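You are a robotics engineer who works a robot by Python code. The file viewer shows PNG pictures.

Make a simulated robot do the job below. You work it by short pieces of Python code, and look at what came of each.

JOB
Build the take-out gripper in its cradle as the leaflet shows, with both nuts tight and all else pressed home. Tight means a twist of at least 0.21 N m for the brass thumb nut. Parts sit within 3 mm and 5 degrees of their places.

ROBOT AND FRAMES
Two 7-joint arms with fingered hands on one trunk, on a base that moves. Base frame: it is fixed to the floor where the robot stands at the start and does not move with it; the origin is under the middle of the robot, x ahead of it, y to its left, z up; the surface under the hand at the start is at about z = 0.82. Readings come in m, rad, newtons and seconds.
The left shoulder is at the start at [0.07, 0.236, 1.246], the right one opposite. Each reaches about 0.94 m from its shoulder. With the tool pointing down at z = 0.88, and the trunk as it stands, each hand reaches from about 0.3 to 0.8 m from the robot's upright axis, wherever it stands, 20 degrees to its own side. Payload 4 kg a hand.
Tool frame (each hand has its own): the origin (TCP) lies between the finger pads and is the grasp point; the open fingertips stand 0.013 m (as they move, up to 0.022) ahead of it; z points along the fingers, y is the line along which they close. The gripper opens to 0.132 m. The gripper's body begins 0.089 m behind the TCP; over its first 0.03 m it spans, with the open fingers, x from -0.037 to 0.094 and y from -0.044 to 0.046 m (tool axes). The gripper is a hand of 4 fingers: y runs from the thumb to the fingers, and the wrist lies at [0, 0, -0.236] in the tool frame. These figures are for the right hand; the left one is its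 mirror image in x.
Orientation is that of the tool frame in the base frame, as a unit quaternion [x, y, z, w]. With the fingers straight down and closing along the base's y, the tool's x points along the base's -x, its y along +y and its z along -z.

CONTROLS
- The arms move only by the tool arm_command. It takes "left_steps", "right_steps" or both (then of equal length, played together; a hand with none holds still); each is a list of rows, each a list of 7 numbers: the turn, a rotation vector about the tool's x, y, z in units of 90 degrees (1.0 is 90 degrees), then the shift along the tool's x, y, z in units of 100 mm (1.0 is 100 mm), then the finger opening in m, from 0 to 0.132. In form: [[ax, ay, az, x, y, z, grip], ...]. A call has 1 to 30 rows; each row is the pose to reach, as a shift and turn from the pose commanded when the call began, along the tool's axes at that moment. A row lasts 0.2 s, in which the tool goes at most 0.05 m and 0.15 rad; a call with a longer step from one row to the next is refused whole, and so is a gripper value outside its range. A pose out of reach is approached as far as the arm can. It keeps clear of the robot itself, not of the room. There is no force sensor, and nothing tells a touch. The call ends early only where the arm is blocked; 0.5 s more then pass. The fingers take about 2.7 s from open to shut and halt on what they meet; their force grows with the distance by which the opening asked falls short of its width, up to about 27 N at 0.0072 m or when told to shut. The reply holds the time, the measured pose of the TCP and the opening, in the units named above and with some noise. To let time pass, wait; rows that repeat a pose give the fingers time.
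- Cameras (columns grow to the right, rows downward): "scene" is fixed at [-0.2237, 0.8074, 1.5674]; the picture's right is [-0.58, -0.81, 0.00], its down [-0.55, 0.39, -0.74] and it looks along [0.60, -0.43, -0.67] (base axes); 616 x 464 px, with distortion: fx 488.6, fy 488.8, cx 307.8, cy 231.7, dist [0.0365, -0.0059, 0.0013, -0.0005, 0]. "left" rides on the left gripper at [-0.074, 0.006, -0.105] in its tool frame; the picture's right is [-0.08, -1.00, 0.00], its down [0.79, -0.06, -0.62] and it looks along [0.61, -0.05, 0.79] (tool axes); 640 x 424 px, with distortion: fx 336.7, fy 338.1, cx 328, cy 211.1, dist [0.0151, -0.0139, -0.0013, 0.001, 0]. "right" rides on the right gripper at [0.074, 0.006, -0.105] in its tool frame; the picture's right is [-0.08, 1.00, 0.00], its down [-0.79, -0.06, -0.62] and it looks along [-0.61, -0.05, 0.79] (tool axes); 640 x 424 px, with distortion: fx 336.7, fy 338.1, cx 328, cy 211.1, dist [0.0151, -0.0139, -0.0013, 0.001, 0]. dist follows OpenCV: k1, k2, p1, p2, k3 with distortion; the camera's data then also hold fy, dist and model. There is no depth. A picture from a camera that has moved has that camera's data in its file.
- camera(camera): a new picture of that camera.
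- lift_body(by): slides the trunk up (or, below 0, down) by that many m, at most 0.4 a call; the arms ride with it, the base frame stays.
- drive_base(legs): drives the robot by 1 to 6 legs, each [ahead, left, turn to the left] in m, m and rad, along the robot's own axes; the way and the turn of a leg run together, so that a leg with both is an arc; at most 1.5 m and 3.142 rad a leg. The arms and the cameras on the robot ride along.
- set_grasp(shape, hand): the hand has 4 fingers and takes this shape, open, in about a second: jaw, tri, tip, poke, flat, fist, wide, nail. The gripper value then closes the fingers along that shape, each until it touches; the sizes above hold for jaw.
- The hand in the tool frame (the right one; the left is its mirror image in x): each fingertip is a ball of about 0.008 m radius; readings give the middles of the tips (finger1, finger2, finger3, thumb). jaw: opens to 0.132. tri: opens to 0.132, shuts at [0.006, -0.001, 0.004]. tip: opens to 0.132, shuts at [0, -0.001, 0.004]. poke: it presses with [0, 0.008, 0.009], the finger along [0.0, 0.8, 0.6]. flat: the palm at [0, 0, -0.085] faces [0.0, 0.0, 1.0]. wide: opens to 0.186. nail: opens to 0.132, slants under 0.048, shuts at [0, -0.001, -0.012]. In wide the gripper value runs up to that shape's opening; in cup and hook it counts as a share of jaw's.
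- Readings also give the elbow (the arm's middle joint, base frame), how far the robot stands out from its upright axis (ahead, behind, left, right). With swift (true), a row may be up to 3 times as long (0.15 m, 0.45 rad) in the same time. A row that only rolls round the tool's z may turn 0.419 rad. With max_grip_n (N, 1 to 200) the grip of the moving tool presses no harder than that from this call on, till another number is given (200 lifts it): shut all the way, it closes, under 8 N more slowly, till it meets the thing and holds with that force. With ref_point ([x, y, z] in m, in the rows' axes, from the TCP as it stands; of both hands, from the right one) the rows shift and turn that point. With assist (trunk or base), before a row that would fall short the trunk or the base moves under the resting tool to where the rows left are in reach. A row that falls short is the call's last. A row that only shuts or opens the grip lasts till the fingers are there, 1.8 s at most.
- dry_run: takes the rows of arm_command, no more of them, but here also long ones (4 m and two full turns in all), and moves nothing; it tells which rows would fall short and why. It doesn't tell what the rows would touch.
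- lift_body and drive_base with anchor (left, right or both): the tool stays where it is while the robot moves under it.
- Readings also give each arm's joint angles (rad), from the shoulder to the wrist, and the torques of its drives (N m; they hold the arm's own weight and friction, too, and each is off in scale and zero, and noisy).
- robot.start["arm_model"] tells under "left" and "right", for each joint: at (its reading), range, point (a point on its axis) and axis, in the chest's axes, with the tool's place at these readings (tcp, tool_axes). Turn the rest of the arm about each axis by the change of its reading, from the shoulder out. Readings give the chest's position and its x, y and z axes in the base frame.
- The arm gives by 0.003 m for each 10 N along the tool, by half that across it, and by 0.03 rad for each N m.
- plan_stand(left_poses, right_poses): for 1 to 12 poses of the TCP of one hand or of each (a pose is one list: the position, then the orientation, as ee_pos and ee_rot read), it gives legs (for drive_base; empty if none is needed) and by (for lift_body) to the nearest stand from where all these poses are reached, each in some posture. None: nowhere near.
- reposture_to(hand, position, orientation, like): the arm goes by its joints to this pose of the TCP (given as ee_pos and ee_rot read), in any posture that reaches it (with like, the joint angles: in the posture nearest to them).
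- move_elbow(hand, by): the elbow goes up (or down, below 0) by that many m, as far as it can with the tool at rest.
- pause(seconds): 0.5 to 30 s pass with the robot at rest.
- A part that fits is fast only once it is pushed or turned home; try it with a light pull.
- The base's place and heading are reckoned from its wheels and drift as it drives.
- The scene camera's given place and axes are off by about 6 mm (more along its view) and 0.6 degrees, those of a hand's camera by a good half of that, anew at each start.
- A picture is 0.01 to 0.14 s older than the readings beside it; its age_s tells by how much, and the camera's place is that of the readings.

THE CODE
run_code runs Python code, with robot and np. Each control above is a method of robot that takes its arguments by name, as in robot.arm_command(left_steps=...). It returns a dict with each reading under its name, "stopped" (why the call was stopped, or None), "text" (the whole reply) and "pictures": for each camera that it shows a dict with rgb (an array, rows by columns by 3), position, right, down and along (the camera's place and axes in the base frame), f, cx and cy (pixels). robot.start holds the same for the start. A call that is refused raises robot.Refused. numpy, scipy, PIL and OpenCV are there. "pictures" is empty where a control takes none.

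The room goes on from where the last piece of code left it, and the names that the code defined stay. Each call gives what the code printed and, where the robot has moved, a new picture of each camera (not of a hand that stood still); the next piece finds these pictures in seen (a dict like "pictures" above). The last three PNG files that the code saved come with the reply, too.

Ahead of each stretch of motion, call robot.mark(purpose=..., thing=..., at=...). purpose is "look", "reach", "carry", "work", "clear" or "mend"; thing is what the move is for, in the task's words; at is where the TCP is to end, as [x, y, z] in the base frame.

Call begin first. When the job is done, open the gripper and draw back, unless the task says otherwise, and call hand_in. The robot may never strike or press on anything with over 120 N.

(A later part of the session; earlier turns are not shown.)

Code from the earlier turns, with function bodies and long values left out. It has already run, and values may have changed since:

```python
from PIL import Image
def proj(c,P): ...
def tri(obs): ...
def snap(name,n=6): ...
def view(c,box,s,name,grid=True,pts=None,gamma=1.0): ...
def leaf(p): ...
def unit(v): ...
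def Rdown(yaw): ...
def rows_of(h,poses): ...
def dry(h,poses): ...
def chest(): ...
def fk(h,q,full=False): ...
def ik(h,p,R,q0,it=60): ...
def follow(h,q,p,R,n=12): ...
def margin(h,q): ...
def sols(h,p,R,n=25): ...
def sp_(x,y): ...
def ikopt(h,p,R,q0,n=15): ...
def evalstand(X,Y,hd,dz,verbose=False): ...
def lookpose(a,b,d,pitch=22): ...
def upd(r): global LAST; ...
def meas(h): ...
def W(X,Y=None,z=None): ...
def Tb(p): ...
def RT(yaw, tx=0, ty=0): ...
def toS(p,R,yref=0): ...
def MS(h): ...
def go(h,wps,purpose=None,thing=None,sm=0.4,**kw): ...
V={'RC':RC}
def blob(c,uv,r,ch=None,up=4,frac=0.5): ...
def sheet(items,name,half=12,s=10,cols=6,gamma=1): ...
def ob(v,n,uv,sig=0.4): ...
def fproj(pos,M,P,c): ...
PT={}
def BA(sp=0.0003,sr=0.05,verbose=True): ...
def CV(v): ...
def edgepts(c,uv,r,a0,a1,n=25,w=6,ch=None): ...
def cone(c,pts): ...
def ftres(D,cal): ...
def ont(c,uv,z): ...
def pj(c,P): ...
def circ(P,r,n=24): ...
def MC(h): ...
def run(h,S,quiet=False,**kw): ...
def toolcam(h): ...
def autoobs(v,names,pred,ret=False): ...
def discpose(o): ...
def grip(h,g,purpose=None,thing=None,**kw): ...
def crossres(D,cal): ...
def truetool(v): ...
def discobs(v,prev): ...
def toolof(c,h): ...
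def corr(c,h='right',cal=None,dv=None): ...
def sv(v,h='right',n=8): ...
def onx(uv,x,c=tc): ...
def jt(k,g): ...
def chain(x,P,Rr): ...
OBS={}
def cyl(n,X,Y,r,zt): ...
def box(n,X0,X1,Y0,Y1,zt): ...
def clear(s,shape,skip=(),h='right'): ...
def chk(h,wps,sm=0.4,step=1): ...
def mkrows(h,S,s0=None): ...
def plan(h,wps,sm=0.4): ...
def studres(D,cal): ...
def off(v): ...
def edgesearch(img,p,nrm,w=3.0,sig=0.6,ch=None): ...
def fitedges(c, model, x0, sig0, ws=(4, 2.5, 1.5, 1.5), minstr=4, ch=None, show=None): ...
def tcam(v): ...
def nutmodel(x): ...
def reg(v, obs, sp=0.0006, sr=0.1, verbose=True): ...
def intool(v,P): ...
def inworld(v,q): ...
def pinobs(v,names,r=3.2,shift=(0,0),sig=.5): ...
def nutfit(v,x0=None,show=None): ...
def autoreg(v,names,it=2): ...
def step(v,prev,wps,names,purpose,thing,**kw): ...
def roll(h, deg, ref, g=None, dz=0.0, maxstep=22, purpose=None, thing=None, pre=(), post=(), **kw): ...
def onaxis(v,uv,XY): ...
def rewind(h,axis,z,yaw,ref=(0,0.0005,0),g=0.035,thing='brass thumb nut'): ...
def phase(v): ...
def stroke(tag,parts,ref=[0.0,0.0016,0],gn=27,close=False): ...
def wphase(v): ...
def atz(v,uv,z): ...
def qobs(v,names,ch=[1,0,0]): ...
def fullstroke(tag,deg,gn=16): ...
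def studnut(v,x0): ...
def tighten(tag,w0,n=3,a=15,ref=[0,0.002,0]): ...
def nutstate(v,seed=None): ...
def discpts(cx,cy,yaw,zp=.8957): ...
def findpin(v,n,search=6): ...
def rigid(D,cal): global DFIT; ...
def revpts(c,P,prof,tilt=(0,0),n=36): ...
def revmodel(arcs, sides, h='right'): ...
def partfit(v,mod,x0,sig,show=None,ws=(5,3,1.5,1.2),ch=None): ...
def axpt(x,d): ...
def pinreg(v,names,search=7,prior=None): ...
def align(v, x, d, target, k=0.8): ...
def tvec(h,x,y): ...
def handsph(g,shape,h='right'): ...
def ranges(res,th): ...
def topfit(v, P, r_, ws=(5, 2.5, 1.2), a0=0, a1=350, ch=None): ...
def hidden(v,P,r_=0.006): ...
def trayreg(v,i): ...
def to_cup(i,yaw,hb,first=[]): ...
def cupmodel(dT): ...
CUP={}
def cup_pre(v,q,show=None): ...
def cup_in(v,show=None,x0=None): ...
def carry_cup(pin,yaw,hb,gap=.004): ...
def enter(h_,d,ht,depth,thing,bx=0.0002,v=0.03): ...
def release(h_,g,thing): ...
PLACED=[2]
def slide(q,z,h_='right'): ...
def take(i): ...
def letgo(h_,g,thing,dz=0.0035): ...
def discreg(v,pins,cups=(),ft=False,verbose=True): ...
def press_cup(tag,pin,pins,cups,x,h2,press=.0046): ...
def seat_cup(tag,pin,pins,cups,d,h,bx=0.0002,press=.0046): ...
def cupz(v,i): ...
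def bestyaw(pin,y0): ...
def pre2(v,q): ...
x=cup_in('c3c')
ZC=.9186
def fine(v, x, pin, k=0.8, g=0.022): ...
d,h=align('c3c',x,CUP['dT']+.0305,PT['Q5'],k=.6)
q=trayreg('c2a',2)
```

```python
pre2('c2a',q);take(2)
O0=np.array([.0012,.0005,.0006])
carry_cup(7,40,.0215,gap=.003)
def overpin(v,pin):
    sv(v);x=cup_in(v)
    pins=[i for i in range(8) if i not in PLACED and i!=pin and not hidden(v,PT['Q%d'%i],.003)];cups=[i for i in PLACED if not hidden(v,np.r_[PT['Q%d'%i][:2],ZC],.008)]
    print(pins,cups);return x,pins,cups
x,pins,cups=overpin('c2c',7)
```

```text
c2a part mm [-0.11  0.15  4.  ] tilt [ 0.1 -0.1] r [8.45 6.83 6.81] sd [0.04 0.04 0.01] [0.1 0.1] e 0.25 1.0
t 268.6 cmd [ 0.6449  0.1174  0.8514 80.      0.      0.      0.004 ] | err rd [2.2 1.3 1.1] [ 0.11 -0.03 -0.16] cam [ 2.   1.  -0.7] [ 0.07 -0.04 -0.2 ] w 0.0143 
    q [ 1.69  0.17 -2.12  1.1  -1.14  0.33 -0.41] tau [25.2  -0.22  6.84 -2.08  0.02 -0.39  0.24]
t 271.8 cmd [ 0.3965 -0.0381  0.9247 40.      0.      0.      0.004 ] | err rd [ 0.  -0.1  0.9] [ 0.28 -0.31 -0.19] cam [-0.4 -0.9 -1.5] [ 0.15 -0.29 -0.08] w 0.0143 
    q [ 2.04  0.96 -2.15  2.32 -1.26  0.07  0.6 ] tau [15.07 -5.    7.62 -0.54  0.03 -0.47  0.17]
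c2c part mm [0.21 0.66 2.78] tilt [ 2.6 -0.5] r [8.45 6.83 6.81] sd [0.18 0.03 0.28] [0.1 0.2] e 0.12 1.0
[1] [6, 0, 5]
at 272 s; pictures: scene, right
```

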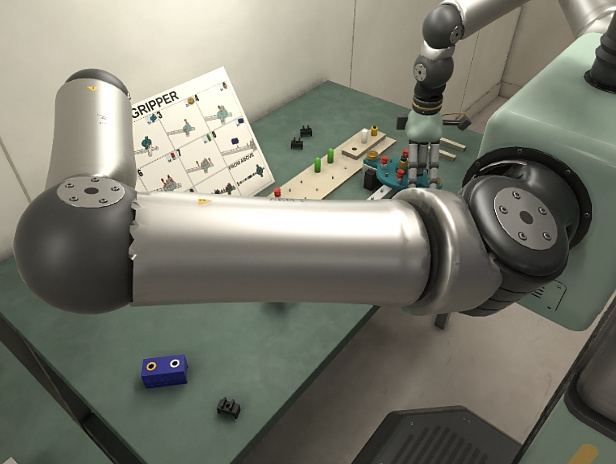

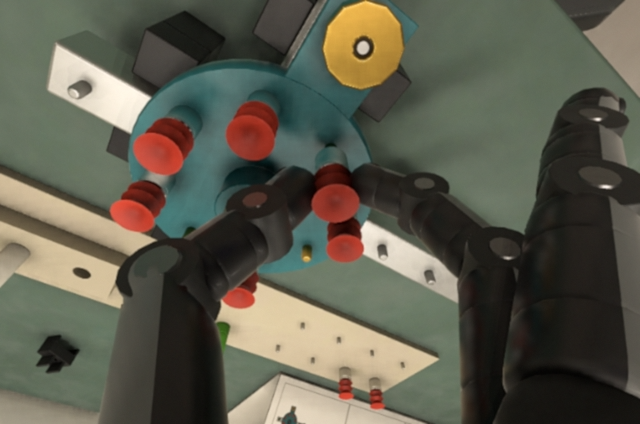

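```python
cups=[6,0,5,4];discreg('c2c',pins,cups)
d,h=align('c2c',x,CUP['dT']+.0305,PT['Q7'],k=.6);print(d,h)
dy=fine('c2c',x,7,k=.6)
```

```text
cup 6 0.18 0.97 8.48
cup 0 0.11 0.97 8.45
cup 5 0.1 1.0 8.54
cup 4 0.1 1.0 8.56
c2c dv [0.5  0.97 0.17] [-0.    0.    0.01] res [[-0.0, -0.1], [-0.1, 0.1], [-0.0, 0.2], [0.2, 0.0], [0.1, 0.1]]
true-cmd [ 0.52  0.33 -0.11] [ 0.23 -0.3  -0.14]
tip [ 0.3971 -0.0381  0.9012] miss [ 0.65  0.45 -4.4 ] delta [ 1.08  0.01 -0.  ] [ 0.   -1.06  1.07]
{'dX': np.float64(0.0010789243038550334), 'dY': np.float64(1.0133561721401008e-05), 'dtx': np.float64(-1.0573193116151804), 'dty': np.float64(1.0734045945351305)} 0.004401194571740041
[(-5, 0.4, 'on6'), (-4, 0.9, 'on6'), (-3, 1.3, 'on6'), (-2, 1.8, 'on6'), (-1, 2.2, 'on6'), (0, 2.4, 'fitB'), (1, 2.0, 'fitB'), (2, 1.6, 'fitB'), (3, 1.2, 'fitT'), (4, 0.7, 'fitT'), (5, 0.1, 'fitT')]
at 272 s; pictures: none, as the robot has not moved
```

```python
d['dX']-=0.0002
if seat_cup('c2',7,pins,cups,d,h,bx=0.0001,press=.0042):
    for i in (7,6,0): cupz('c2e',i)
```

```text
t 273.2 cmd [ 0.3973 -0.0382  0.9161 40.     -1.0573  1.0734  0.004 ] | err rd [ 1.4  0.1 -0.5] [-0.23  0.1  -0.46] cam [0.6 0.8 0.6] [-0.22  0.08 -0.43] w 0.0143 
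    q [ 2.02  0.97 -2.15  2.3  -1.24  0.07  0.58] tau [15.11 -3.78  7.6  -1.05 -0.13 -0.7   0.12]
cup 6 0.18 1.0 8.48
cup 0 0.2 0.97 8.42
cup 5 0.1 1.0 8.51
cup 4 0.08 0.97 8.51
c2d dv [ 0.2  -0.36  0.18] [ 0.   -0.   -0.01] res [[-0.0, -0.0], [-0.1, -0.1], [0.0, 0.2], [0.2, -0.1], [-0.1, 0.1]]
true-cmd [1.08 0.07 0.21] [-0.23  0.09 -0.44]
c2d part mm [-0.07  0.77  3.07] tilt [1.6 0.5] r [8.45 6.83 6.81] sd [0.17 0.03 0.27] [0.1 0.2] e 0.16 1.0
tip [ 0.3978 -0.0378  0.8927] miss [-0.08  0.16  4.17] delta [-0.18 -0.15 -0.  ] [0.01 0.26 0.76]
t 274.3 cmd [ 0.3973 -0.0382  0.9071 40.     -1.0573  1.0734  0.004 ] | err rd [ 0.7 -0.5  3.8] [-0.23  0.13 -0.57] cam [-0.7 -0.7  3. ] [-0.29  0.14 -0.45] w 0.0153 
    q [ 2.    0.96 -2.16  2.29 -1.24  0.05  0.58] tau [12.35 -4.74  6.42  0.06  1.21 -0.27  0.19]
cup 6 0.15 1.0 8.48
cup 0 0.13 1.0 8.44
cup 5 0.05 0.93 8.52
cup 4 0.16 1.0 8.38
c2e dv [0.38 0.95 0.52] [-0.01 -0.01  0.03] res [[0.0, -0.1], [-0.1, -0.0], [-0.0, 0.2], [0.1, -0.1], [0.1, 0.5]]
true-cmd [0.63 0.22 3.95] [-0.23  0.14 -0.52]
c2e part mm [-0.71  0.43  2.65] tilt [ 1.2 -2.4] r [8.45 6.83 6.81] sd [0.23 0.05 0.32] [0.2 0.2] e 0.33 0.98
tip [ 0.3988 -0.0367  0.8878] miss [-1.07 -0.92  9.04] delta [-0.52 -0.52  0.03] [-0.01 -1.36 -0.98]
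bottom over disc mm -0.54 load mm 3.4
c2e Q 7 top 0.9186 off 0.09 e 0.1 1.0
c2e Q 6 top 0.9186 off 0.04 e 0.15 1.0
c2e Q 0 top 0.9185 off 0.02 e 0.14 1.0
at 274 s; pictures: scene, right, a.png
```

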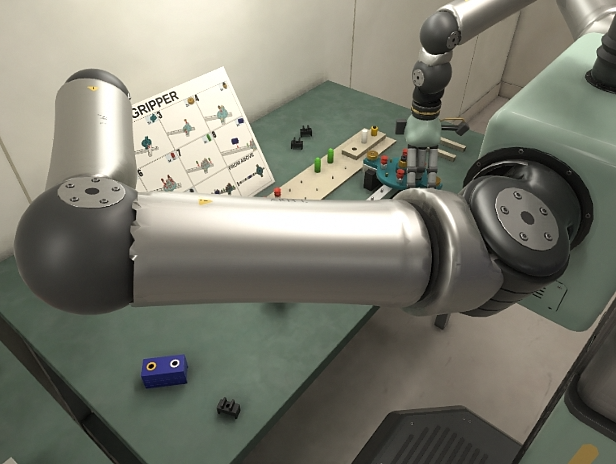

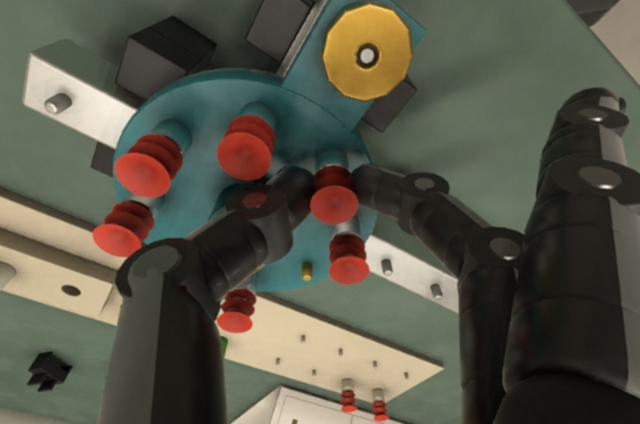

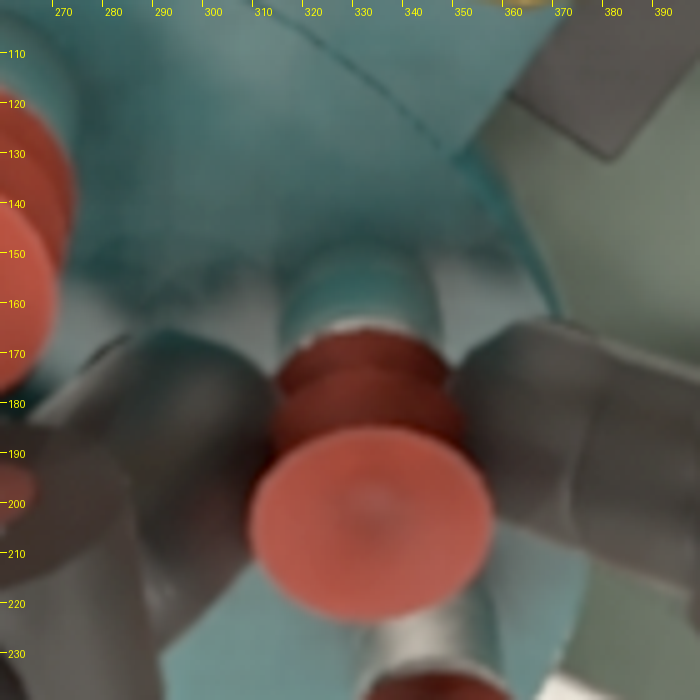

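```python
letgo('right',0.022,'red suction cup',dz=.0038);PLACED.append(7);cyl('on7',PT['Q7'][0],PT['Q7'][1],.0085,.919)
O0=np.array([.0014,.0010,.0001])
to_cup(1,44,.0215,first=[dict(z=0.942,v=0.1),dict(z=0.953,dX=0.008,dY=0.010)])
sv('c1a');q=trayreg('c1a',1)
```

```text
t 275.7 cmd [ 0.3973 -0.0382  0.9109 40.     -1.0573  1.0734  0.022 ] | err rd [ 1.3  0.1 -0.2] [-0.23  0.21 -0.44] cam [ 0.6 -0.   1.1] [-0.27  0.2  -0.38] w 0.023 
    q [ 2.    0.96 -2.15  2.3  -1.24  0.05  0.58] tau [15.2  -3.53  7.55  0.71 -0.08 -0.29  0.14]
t 279.2 cmd [ 0.6442  0.1622  0.8514 44.      0.      0.      0.026 ] | err rd [1.3 1.7 0.6] [-0.08  0.06 -0.22] cam [1.3 1.  0.4] [ 0.07 -0.02 -0.35] w 0.023 
    q [ 1.7   0.05 -2.17  1.03 -1.11  0.39  0.29] tau [25.65  0.07  6.16 -2.47 -0.16 -0.27  0.2 ]
c1a dv [ 0.01 -0.97 -0.5 ] [ 0.  0. -0.] res [[-0.1, -0.1]]
used [1]
true-cmd [ 1.04  0.42 -0.01] [-0.01  0.02 -0.29]
cup top in tool [-0.64  0.14 -5.2 ]
at 279 s; pictures: scene, right
```

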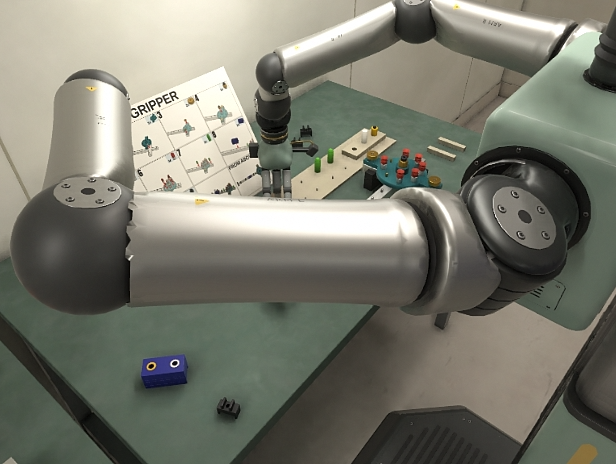

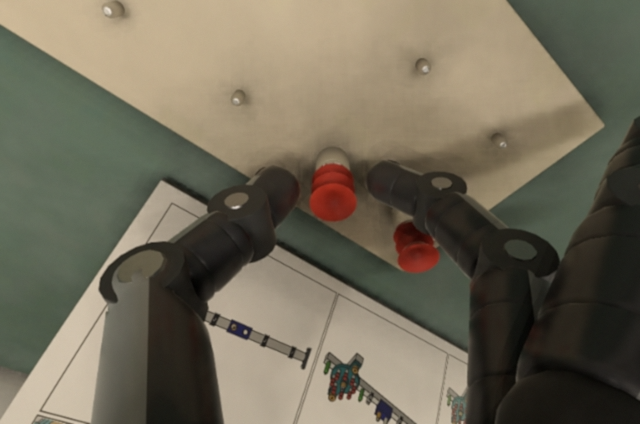

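```python
pre2('c1a',q);take(1)
O0=np.array([.0010,.0006,.0004])
carry_cup(1,7,.0215,gap=.003)
x,pins,cups=overpin('c1c',1)
discreg('c1c',pins,cups)
d,h=align('c1c',x,CUP['dT']+.0305,PT['Q1'],k=.6);print(d,h)
dy=fine('c1c',x,1,k=.6)
```

```text
c1a part mm [-0.42  0.21  4.  ] tilt [-0.2 -0.3] r [8.45 6.83 6.81] sd [0.04 0.03 0.01] [0.1 0.2] e 0.18 1.0
t 280.5 cmd [ 0.6442  0.1622  0.8514 44.      0.      0.      0.004 ] | err rd [1.1 1.4 0.6] [-0.08  0.06 -0.22] cam [1.1 0.7 0.4] [ 0.06 -0.03 -0.37] w 0.0117 
    q [ 1.7   0.05 -2.16  1.04 -1.11  0.39  0.29] tau [25.58  0.94  6.2  -2.41  0.03 -0.28  0.25]
t 284.3 cmd [ 0.4549 -0.0126  0.9249  7.      0.      0.      0.004 ] | err rd [-0.4  0.3  0.7] [ 0.01  0.1  -0.24] cam [-0.9  0.9 -0.4] [ 0.    0.11 -0.08] w 0.0117 
    q [ 1.98  0.82 -2.1   2.12 -1.24  0.12  1.14] tau [17.41 -3.7   8.53 -0.94  0.05 -0.41  0.19]
c1c part mm [-0.28  0.32  2.63] tilt [ 1.7 -0.2] r [8.45 6.83 6.81] sd [0.16 0.03 0.24] [0.1 0.2] e 0.11 0.98
[] [0, 4, 5]
cup 0 0.08 0.93 8.53
cup 4 0.1 1.0 8.53
cup 5 0.1 1.0 8.46
c1c dv [0.9  0.37 0.48] [-0.01 -0.    0.02] res [[0.0, 0.0], [0.1, 0.1], [-0.1, 0.1]]
true-cmd [0.31 0.71 0.65] [ 0.03  0.1  -0.17]
tip [ 0.4557 -0.0122  0.9021] miss [ 0.25  0.22 -5.3 ] delta [ 0.38 -0.23  0.  ] [-0.   -0.32  1.1 ]
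{'dX': np.float64(0.0003826095071529645), 'dY': np.float64(-0.00023364252885729568), 'dtx': np.float64(-0.3203078838560349), 'dty': np.float64(1.099702638797853)} 0.00530055674035812
[(-5, 0.4, 'fitT'), (-4, 0.9, 'fitT'), (-3, 1.4, 'fitB'), (-2, 1.8, 'fitB'), (-1, 2.2, 'fitB'), (0, 2.5, 'hub'), (1, 2.5, 'on2'), (2, 2.0, 'on2'), (3, 1.6, 'on2'), (4, 1.1, 'on2'), (5, 0.7, 'on2')]
at 284 s; pictures: scene, right
```

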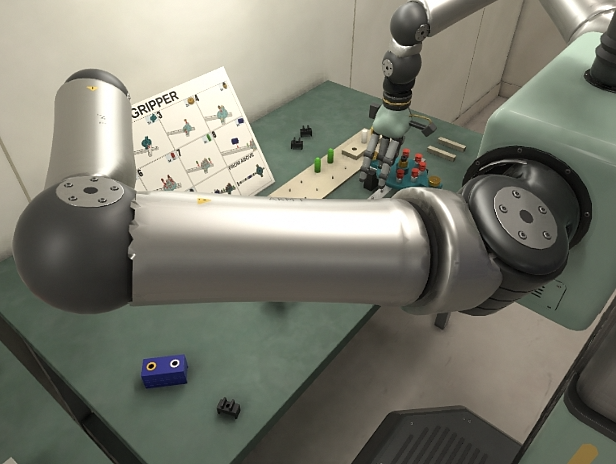

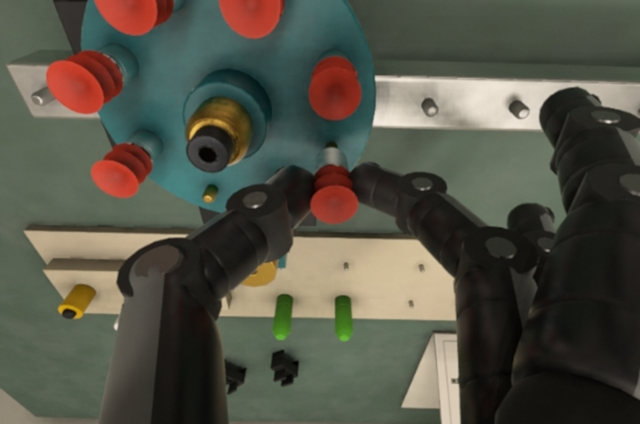

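```python
d['dX']-=0.0002
if seat_cup('c1',1,pins,cups,d,h,bx=0.0002,press=.0044):
    for i in (1,0,4): cupz('c1e',i)
```

```text
t 285.6 cmd [ 0.4549 -0.0128  0.9154  7.     -0.3203  1.0997  0.004 ] | err rd [-0.6  0.7  0.4] [ 0.01  0.13 -0.51] cam [-0.4  1.1  0.7] [-0.02  0.26 -0.26] w 0.0117 
    q [ 1.96  0.83 -2.11  2.11 -1.22  0.1   1.12] tau [17.8  -3.37  8.54 -0.74  0.28 -0.38  0.16]
cup 0 0.1 1.0 8.55
cup 4 0.09 1.0 8.51
cup 5 0.19 1.0 8.44
c1d dv [ 0.89  0.45 -0.16] [-0.   -0.    0.04] res [[-0.2, -0.2], [0.2, 0.1], [0.0, 0.2]]
true-cmd [0.5  1.13 0.38] [ 0.04  0.19 -0.39]
c1d part mm [-0.41  0.31  2.74] tilt [ 1.8 -0.1] r [8.45 6.83 6.81] sd [0.16 0.03 0.23] [0.1 0.2] e 0.11 1.0
tip [ 0.4559 -0.0117  0.8922] miss [ 0.07 -0.29  4.58] delta [ 0.15 -0.63 -0.  ] [-0.   -0.19  0.84]
t 286.6 cmd [ 0.4549 -0.0128  0.9066  7.     -0.3203  1.0997  0.004 ] | err rd [0.9 0.9 4.7] [-0.1   0.38 -0.3 ] cam [-0.1  0.1  3.7] [-0.03  0.38 -0.34] w 0.0119 
    q [ 1.95  0.83 -2.11  2.1  -1.21  0.09  1.11] tau [13.71 -3.39  7.05 -0.9   0.47 -0.68  0.15]
cup 0 0.09 1.0 8.54
cup 4 0.11 1.0 8.52
cup 5 0.09 0.97 8.45
c1e dv [0.14 0.14 0.33] [-0.02 -0.    0.05] res [[-0.0, -0.3], [0.2, 0.3], [-0.1, 0.2]]
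true-cmd [0.6  0.62 4.57] [-0.02  0.38 -0.34]
c1e part mm [-0.33  0.18  1.93] tilt [ 0.6 -0.2] r [8.45 6.83 6.81] sd [0.16 0.03 0.24] [0.2 0.2] e 0.11 0.96
tip [ 0.456  -0.0119  0.8884] miss [-0.01 -0.09  8.41] delta [ 0.1  -0.02  0.  ] [-0.   -0.27 -0.19]
bottom over disc mm 0.09 load mm 4.0
c1e Q 1 top 0.9187 off 0.01 e 0.1 1.0
c1e Q 0 top 0.9188 off 0.0 e 0.09 1.0
c1e Q 4 top 0.9186 off 0.11 e 0.11 1.0
at 287 s; pictures: scene, right, a.png
```

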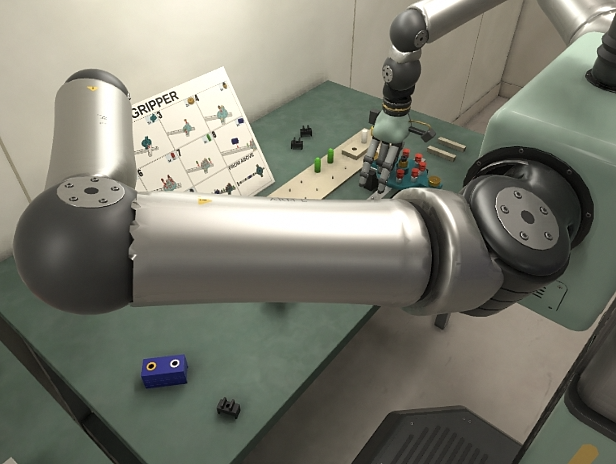

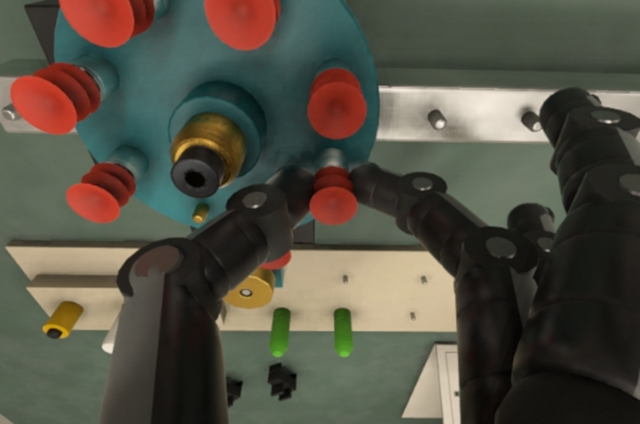

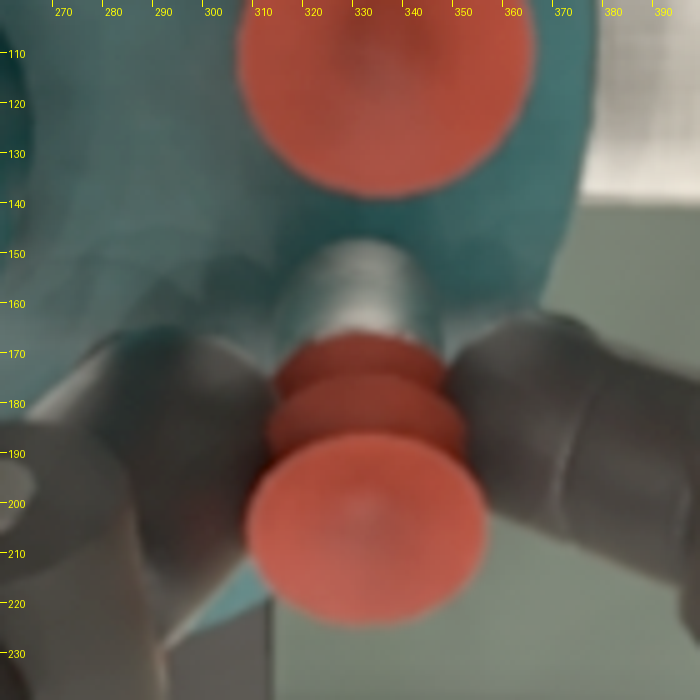

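```python
letgo('right',0.022,'red suction cup',dz=.004);PLACED.append(1);cyl('on1',PT['Q1'][0],PT['Q1'][1],.0085,.919)
O0=np.array([.0011,.0007,.0001])
to_cup(0,-4,.0215,first=[dict(z=0.942,v=0.1),dict(z=0.951,dX=0.008,dY=0.010)])
sv('c0a');q=trayreg('c0a',0)
```

```text
t 288.3 cmd [ 0.4549 -0.0128  0.9106  7.     -0.3203  1.0997  0.022 ] | err rd [1.3 0.7 0.5] [ 0.15  0.14 -0.4 ] cam [ 0.7  0.8 -0.5] [ 0.05  0.22 -0.3 ] w 0.0217 
    q [ 1.95  0.83 -2.11  2.11 -1.21  0.09  1.11] tau [17.73 -2.35  8.26 -0.03 -0.04 -0.31  0.18]
t 291.6 cmd [ 0.6435  0.2068  0.8514 -4.      0.      0.      0.026 ] | err rd [0.4 0.6 0.1] [ 0.02 -0.02 -0.11] cam [ 0.3  0.7 -0.8] [-0.06  0.08 -0.17] w 0.0238 
    q [ 1.66 -0.06 -2.13  0.91 -1.16  0.4   1.11] tau [25.46 -0.27  6.14 -2.8   0.01 -0.27  0.07]
c0a dv [ 0.45 -1.26  0.22] [ 0.  0. -0.] res [[-0.1, 0.1]]
used [0]
true-cmd [ 0.46 -0.72 -0.11] [-0.02  0.03 -0.14]
cup top in tool [-0.54  1.45 -5.98]
at 292 s; pictures: scene, right
```

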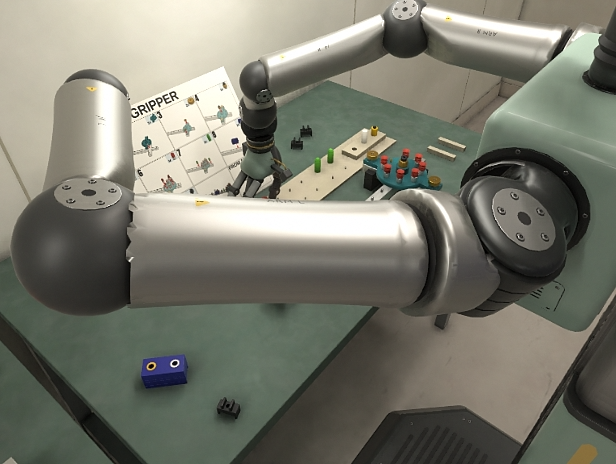

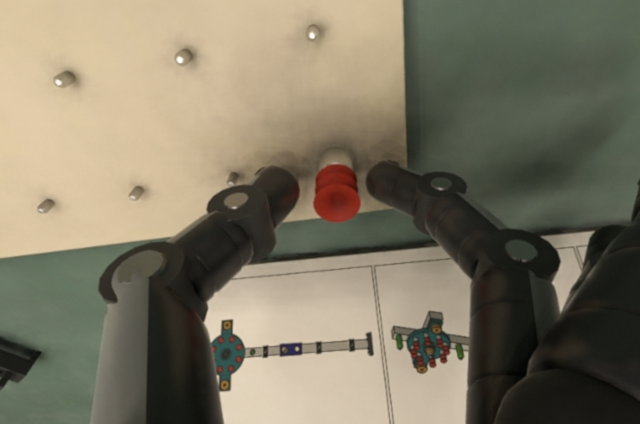

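```python
go('right',[dict(tvec('right',-0.0004,0.0018),g=0.021,T=.1)],'reach','red suction cup',sm=.1)
sv('c0b');q=trayreg('c0b',0)
pre2('c0b',q);take(0)
O0=np.array([.0005,.0006,.0004])
carry_cup(3,-83.3,.0215,gap=.003)
x,pins,cups=overpin('c0c',3)
discreg('c0c',pins,cups)
d,h=align('c0c',x,CUP['dT']+.0305,PT['Q3'],k=.6);print(d,h)
dy=fine('c0c',x,3,k=.6)
```

```text
t 292.4 cmd [ 0.6441  0.2086  0.8514 -4.      0.      0.      0.021 ] | err rd [1.8 0.2 0.5] [ 0.02 -0.02 -0.11] cam [-0.3  0.4 -0.6] [-0.02  0.08 -0.15] w 0.0212 
    q [ 1.66 -0.07 -2.13  0.9  -1.16  0.41  1.11] tau [25.4  -0.28  5.6  -2.28  0.01 -0.38  0.15]
c0b dv [-0.09 -1.36 -0.16] [ 0. -0. -0.] res [[-0.1, -0.0]]
used [0]
true-cmd [ 0.3  -0.94 -0.19] [-0.    0.03 -0.13]
cup top in tool [-0.29 -0.12 -6.05]
c0b part mm [-0.25 -0.06  4.  ] tilt [ 0.1 -0. ] r [8.45 6.83 6.81] sd [0.04 0.04 0.01] [0.1 0.1] e 0.2 0.94
t 293.7 cmd [ 0.6441  0.2086  0.8514 -4.      0.      0.      0.004 ] | err rd [1.8 0.  0.4] [ 0.02 -0.02 -0.11] cam [-0.3  0.1 -0.7] [-0.03  0.09 -0.15] w 0.0139 
    q [ 1.66 -0.07 -2.13  0.9  -1.16  0.4   1.11] tau [25.13 -0.1   6.41 -2.39 -0.03 -0.34  0.17]
t 298.0 cmd [  0.4811  -0.0708   0.9249 -83.3      0.       0.       0.004 ] | err rd [0.3 0.5 0.2] [ 0.06  0.06 -0.25] cam [1.2 1.1 0.5] [-0.13  0.14 -0.27] w 0.0139 
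    q [ 1.97  0.92 -2.11  2.   -1.28  0.12  2.49] tau [17.08 -4.29  8.67 -0.92 -0.04 -0.35  0.31]
c0c part mm [-0.46  0.38  3.07] tilt [ 1.8 -0.2] r [8.45 6.83 6.81] sd [0.17 0.04 0.25] [0.2 0.2] e 0.19 0.98
[] [2, 6, 7]
cup 2 0.08 1.0 8.55
cup 6 0.09 1.0 8.5
cup 7 0.09 1.0 8.51
c0c dv [-0.43  0.17  0.92] [-0.    0.02  0.01] res [[0.1, -0.2], [0.0, 0.3], [-0.2, -0.0]]
true-cmd [0.39 1.08 1.25] [-0.02  0.08 -0.26]
tip [ 0.4814 -0.0704  0.9027] miss [ 0.26  0.19 -5.88] delta [-0.14  0.02  0.  ] [-0.    1.    0.41]
{'dX': np.float64(-0.00014476048336214964), 'dY': np.float64(1.858126937805127e-05), 'dtx': np.float64(0.999422773920032), 'dty': np.float64(0.4130751612045702)} 0.00588357689187069
[(-5, 0.0, 'fitT'), (-4, 0.5, 'fitT'), (-3, 1.0, 'fitT'), (-2, 1.4, 'fitB'), (-1, 1.8, 'fitB'), (0, 2.2, 'hub'), (1, 2.4, 'hub'), (2, 2.2, 'on4'), (3, 1.7, 'on4'), (4, 1.3, 'on4'), (5, 0.9, 'on4')]
at 298 s; pictures: scene, right
```

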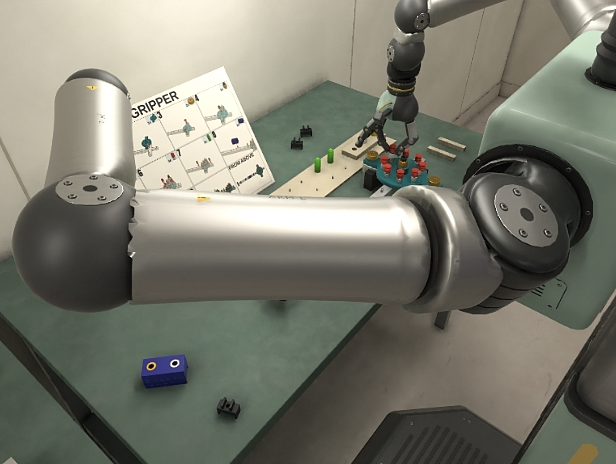

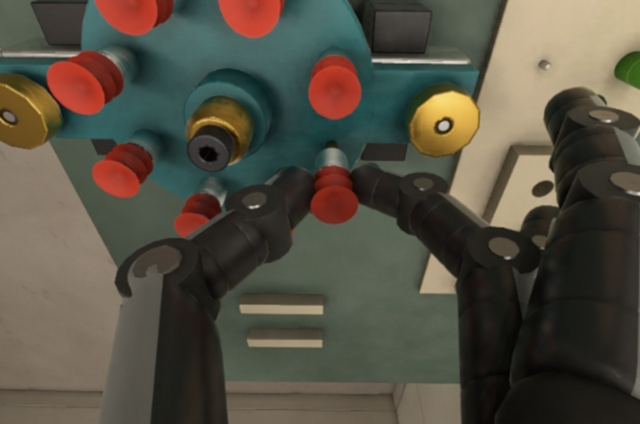

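```python
d['dyaw']=0.6
if seat_cup('c0',3,pins,cups,d,h,bx=0.0002,press=.0044):
    for i in (3,2,6,7): cupz('c0e',i)
```

```text
t 299.4 cmd [  0.481   -0.0706   0.9148 -82.7      0.9994   0.4131   0.004 ] | err rd [-0.   1.2  0.7] [-0.28  0.32 -0.18] cam [0.5 2.1 0.4] [-0.11  0.31 -0.1 ] w 0.0139 
    q [ 1.95  0.94 -2.11  2.01 -1.25  0.08  2.48] tau [17.26 -4.63  8.73  0.03  0.15 -0.46  0.27]
cup 2 0.09 0.97 8.54
cup 6 0.09 1.0 8.53
cup 7 0.1 1.0 8.52
c0d dv [ 0.28 -0.34  0.18] [-0.    0.01  0.01] res [[-0.0, -0.0], [0.1, 0.2], [-0.1, -0.0]]
true-cmd [0.44 1.26 0.71] [-0.18  0.31 -0.14]
c0d part mm [-0.51  0.35  3.09] tilt [ 1.8 -0.6] r [8.45 6.83 6.81] sd [0.17 0.04 0.25] [0.1 0.2] e 0.18 1.0
tip [ 0.4817 -0.0699  0.8921] miss [-0.1  -0.25  4.75] delta [-0.25 -0.41  0.  ] [-0.    0.35  0.41]
t 300.4 cmd [  0.481   -0.0706   0.9062 -82.7      0.9994   0.4131   0.004 ] | err rd [-0.8  1.4  5. ] [-0.13  0.48 -0.19] cam [1.2 2.  3.2] [-0.19  0.5  -0.11] w 0.0142 
    q [ 1.94  0.94 -2.11  2.01 -1.24  0.07  2.48] tau [13.82 -4.42  7.33  0.14  0.72 -0.41  0.12]
cup 2 0.1 1.0 8.55
cup 6 0.09 1.0 8.52
cup 7 0.1 1.0 8.52
c0e dv [ 0.18 -0.48  0.48] [-0.    0.01  0.02] res [[-0.0, -0.1], [0.1, 0.2], [-0.1, 0.0]]
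true-cmd [0.24 1.19 4.57] [-0.14  0.47 -0.15]
c0e part mm [-0.77  0.3   2.37] tilt [ 1.4 -0.7] r [8.45 6.83 6.81] sd [0.17 0.04 0.24] [0.2 0.2] e 0.11 0.98
tip [ 0.4817 -0.0703  0.888 ] miss [-0.09  0.12  8.82] delta [-0.03 -0.07  0.01] [-0.01 -0.14  0.47]
bottom over disc mm -0.32 load mm 4.0
c0e Q 3 top 0.9183 off 0.0 e 0.11 0.97
c0e Q 2 top 0.9187 off 0.0 e 0.09 1.0
c0e Q 6 top 0.9185 off 0.07 e 0.1 1.0
c0e Q 7 top 0.9186 off 0.0 e 0.1 1.0
at 300 s; pictures: scene, right, a.png
```

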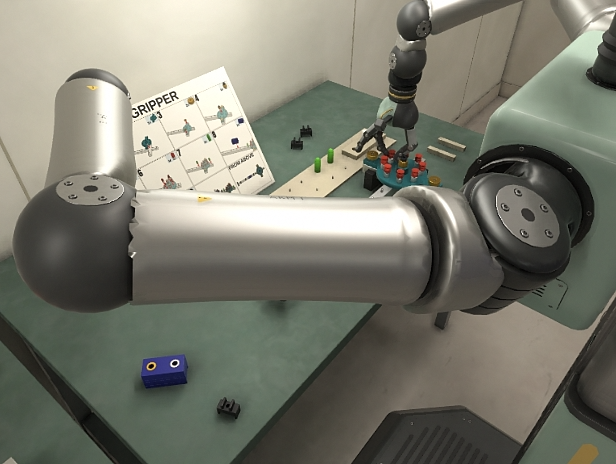

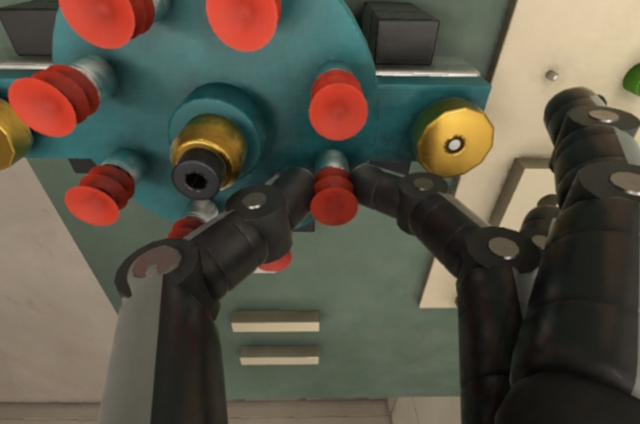

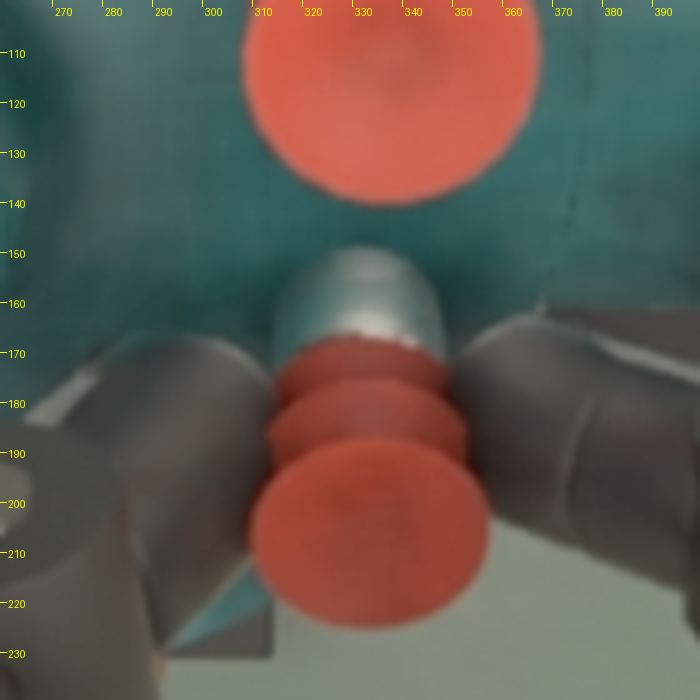

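```python
print(PT['g1'],PT['g2'],OBS['g1'],OBS['g2'],OBS['beam'],OBS['crF'],OBS['crN'],OBS['rack'],OBS['bar'])
ims=[]
for v,n in (('c7c','g1'),('c5c','g1'),('c1e','g1'),('c1e','g2'),('c3a','g1'),('c4c','g1')):
    c=CV(v);P=PT[n];uv=pj(c,P);ub=pj(c,np.r_[P[:2],.826]);m=(uv+ub)/2;hh=max(np.abs(uv-ub).max()/2+22,35)
    ims.append(view(V[v],[m[0]-hh,m[1]-hh,m[0]+hh,m[1]+hh],300/hh,None,pts=[uv,ub],gamma=.8))
im=Image.new('RGB',(1830,1220))
for i,a in enumerate(ims): im.paste(a,(610*(i%3),610*(i//3)))
im.save('a.png')
```

```text
[0.6482 0.0089 0.8666] [ 0.6489 -0.0464  0.8669] ('c', 0.648, 0.009, 0.008, 0.867) ('c', 0.649, -0.046, 0.008, 0.867) ('b', 0.424, 0.452, -0.16, 0.38, 0.878) ('b', 0.497, 0.521, -0.09, -0.018, 0.871) ('b', 0.358, 0.382, -0.092, -0.02, 0.871) ('b', 0.6, 0.651, -0.24, -0.096, 0.841) ('b', 0.34, 0.54, -0.073, -0.035, 0.888)
at 300 s; pictures: a.png
```

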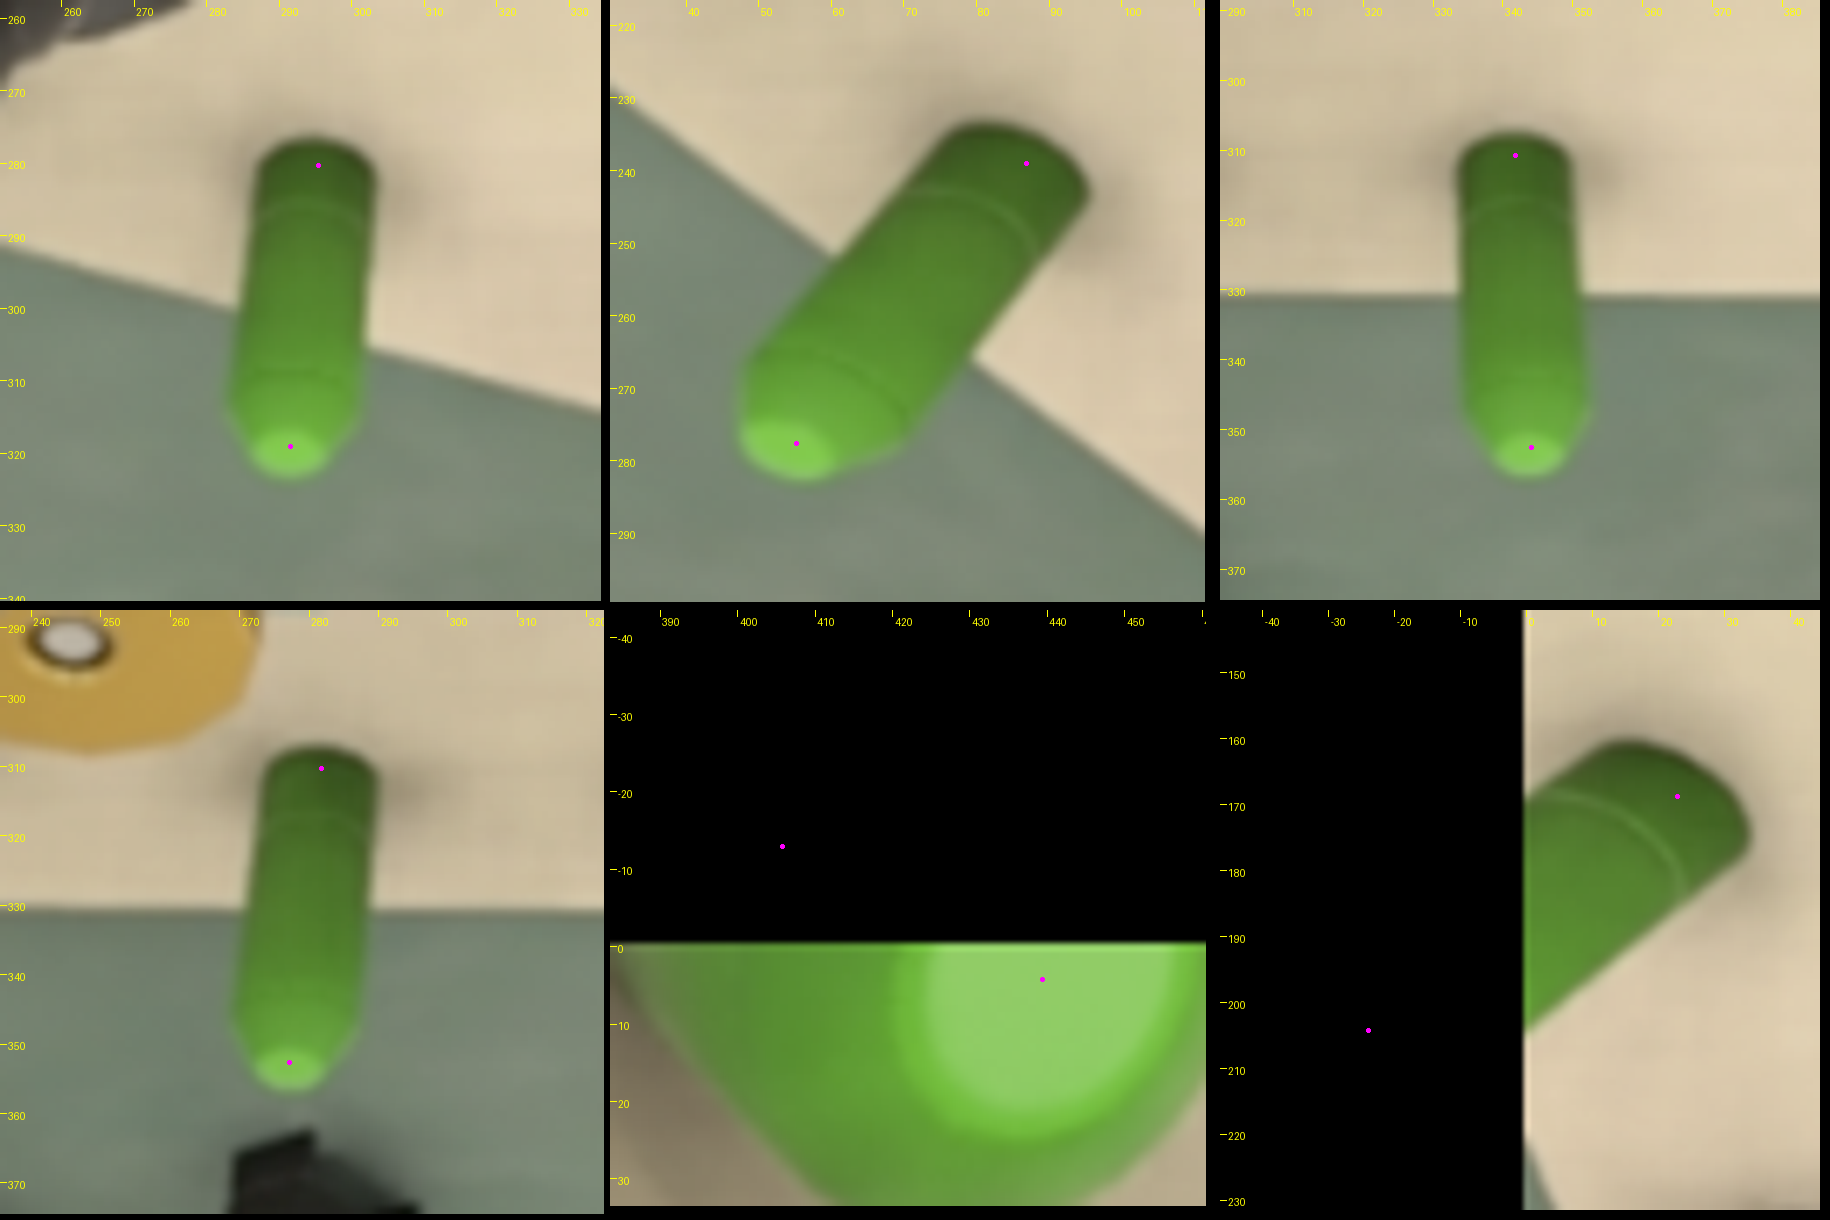

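```python
P,r=tri([(CV('c7c'),np.array([291.4,320.0])),(CV('c5c'),np.array([53.8,278.6])),(CV('c1e'),np.array([343.7,353.6])),(CV('c3a'),np.array([440.3,3.5]))]);print(Tb(P).round(4),r)
g1=Tb(P)
print(ont(CV('c1e'),np.array([277.3,353.6]),g1[2]).round(4))
# base of g1: multi-view edge fit for radius / tray height
def basefit(v,P,z):
    c=dict(CV(v));c['rgb']=V[v]['rgb'];d=Tb(c['position'])-P;a=np.radians(np.linspace(-75,75,15))+np.arctan2(d[1],d[0]);U=np.c_[np.cos(a),np.sin(a),0*a];T=np.c_[-np.sin(a),np.cos(a),0*a]
    a0=np.arctan2(d[1],d[0]);S=[np.array([np.cos(a0+s*1.54),np.sin(a0+s*1.54),0]) for s in(-1,1)]
    def m(x):
        A=[U*x[3]+[x[0],x[1],x[2]]]+[np.array([s*x[3]+[x[0],x[1],zz] for zz in np.linspace(.829,.845,6)]) for s in S]
        return W(np.vstack(A)),W(np.vstack([T,np.tile([0,0,1],(12,1))]))
    x,sd,e,ok=fitedges(c,m,[P[0],P[1],z,.007],[.0003,.0003,.002,.001],ws=(3,2,1.2));print(v,x.round(4),e.round(2),ok)
for v in ('c7c','c5c','c1e','c1c','c5e'): basefit(v,g1,.826)
```

```text
[0.6483 0.0087 0.8675] [array([-0.2,  0.1]), array([ 0.2, -0.2]), array([0.2, 0.1]), array([ 0.1, -0.1])]
[ 0.6492 -0.0462  0.8675]
c7c [0.6483 0.0089 0.8279 0.0077] 0.09 1.0
c5c [0.6483 0.0087 0.8278 0.0077] 0.07 1.0
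c1e [0.6483 0.0087 0.8278 0.0077] 0.09 1.0
c1c [0.6483 0.009  0.8277 0.0076] 0.08 1.0
c5e [0.6483 0.009  0.8275 0.0077] 0.09 1.0
at 300 s; pictures: none, as the robot has not moved
```

```python
PT['g1']=np.array([.6483,.0088,.8675]);PT['g2']=np.array([.6492,-.0462,.8675]);ZT=.8275
def pathclear(h_,wps,shape,skip=(),part=None,sm=0.4):
    S=plan(h_,wps,sm);out=[]
    for s in S:
        c_=clear(s,shape,skip,h_)
        if part is not None:
            r_,dep=part
            for n,o in OBS.items():
                if n in skip: continue
                if o[0]=='c': dx=np.hypot(s[0]-o[1],s[1]-o[2])-o[3]-r_
                else: dx=np.hypot(max(o[1]-s[0],s[0]-o[2],0),max(o[3]-s[1],s[1]-o[4],0))-r_
                dd=round(max(dx,s[2]-dep-o[-1])*1e3,1)
                if dd<c_[0]: c_=(dd,'part-'+n)
        out.append('%.0f%s'%(c_[0],c_[1]) if c_[0]<15 else '.')
    print(len(S),' '.join(out))
letgo('right',0.022,'red suction cup',dz=.004);PLACED.append(3);cyl('on3',PT['Q3'][0],PT['Q3'][1],.0085,.919)
O0=np.array([.0008,.0008,.0001]);p=PT['g1']
w=[dict(z=0.942,v=0.1),dict(z=0.95,dX=0.014,dY=0.006),dict(X=.60,Y=-.012,z=.935,yaw=-88,tx=0,ty=0,g=.028),dict(p=[p[0]-O0[0],p[1]-O0[1],.895],yaw=-90),dict(z=ZT+.028-O0[2],v=.08)]
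pathclear('right',w,'tip',skip=['g1','pin3'])
go('right',w,'reach','green pin')
sv('g1a');view(V['g1a'],[250,100,410,260],6,'a.png',gamma=.8,pts=[pj(CV('g1a'),PT['g1']),pj(CV('g1a'),np.r_[PT['g1'][:2],ZT])])
```

```text
t 302.0 cmd [  0.481   -0.0706   0.9102 -82.7      0.9994   0.4131   0.022 ] | err rd [0.2 0.5 0.3] [-0.28  0.32 -0.18] cam [1.3 1.8 0.3] [-0.11  0.39 -0.11] w 0.0228 
    q [ 1.94  0.94 -2.11  2.01 -1.25  0.07  2.48] tau [17.3  -3.6   8.61  0.06  0.03 -0.43  0.15]
11 2on3 4on3 10on3 . . . . . . . .
t 304.6 cmd [  0.6475   0.008    0.8554 -90.       0.       0.       0.028 ] | err rd [-0.2  0.2  1.2] [-0.21  0.23 -0.11] cam [0.9 0.3 1.1] [-0.24  0.2  -0.18] w 0.0292 
    q [ 1.72  0.4  -2.13  1.2  -1.14  0.3   2.41] tau [25.25 -0.68  7.7  -1.62  0.07 -0.37  0.19]
at 305 s; pictures: scene, right, a.png
```

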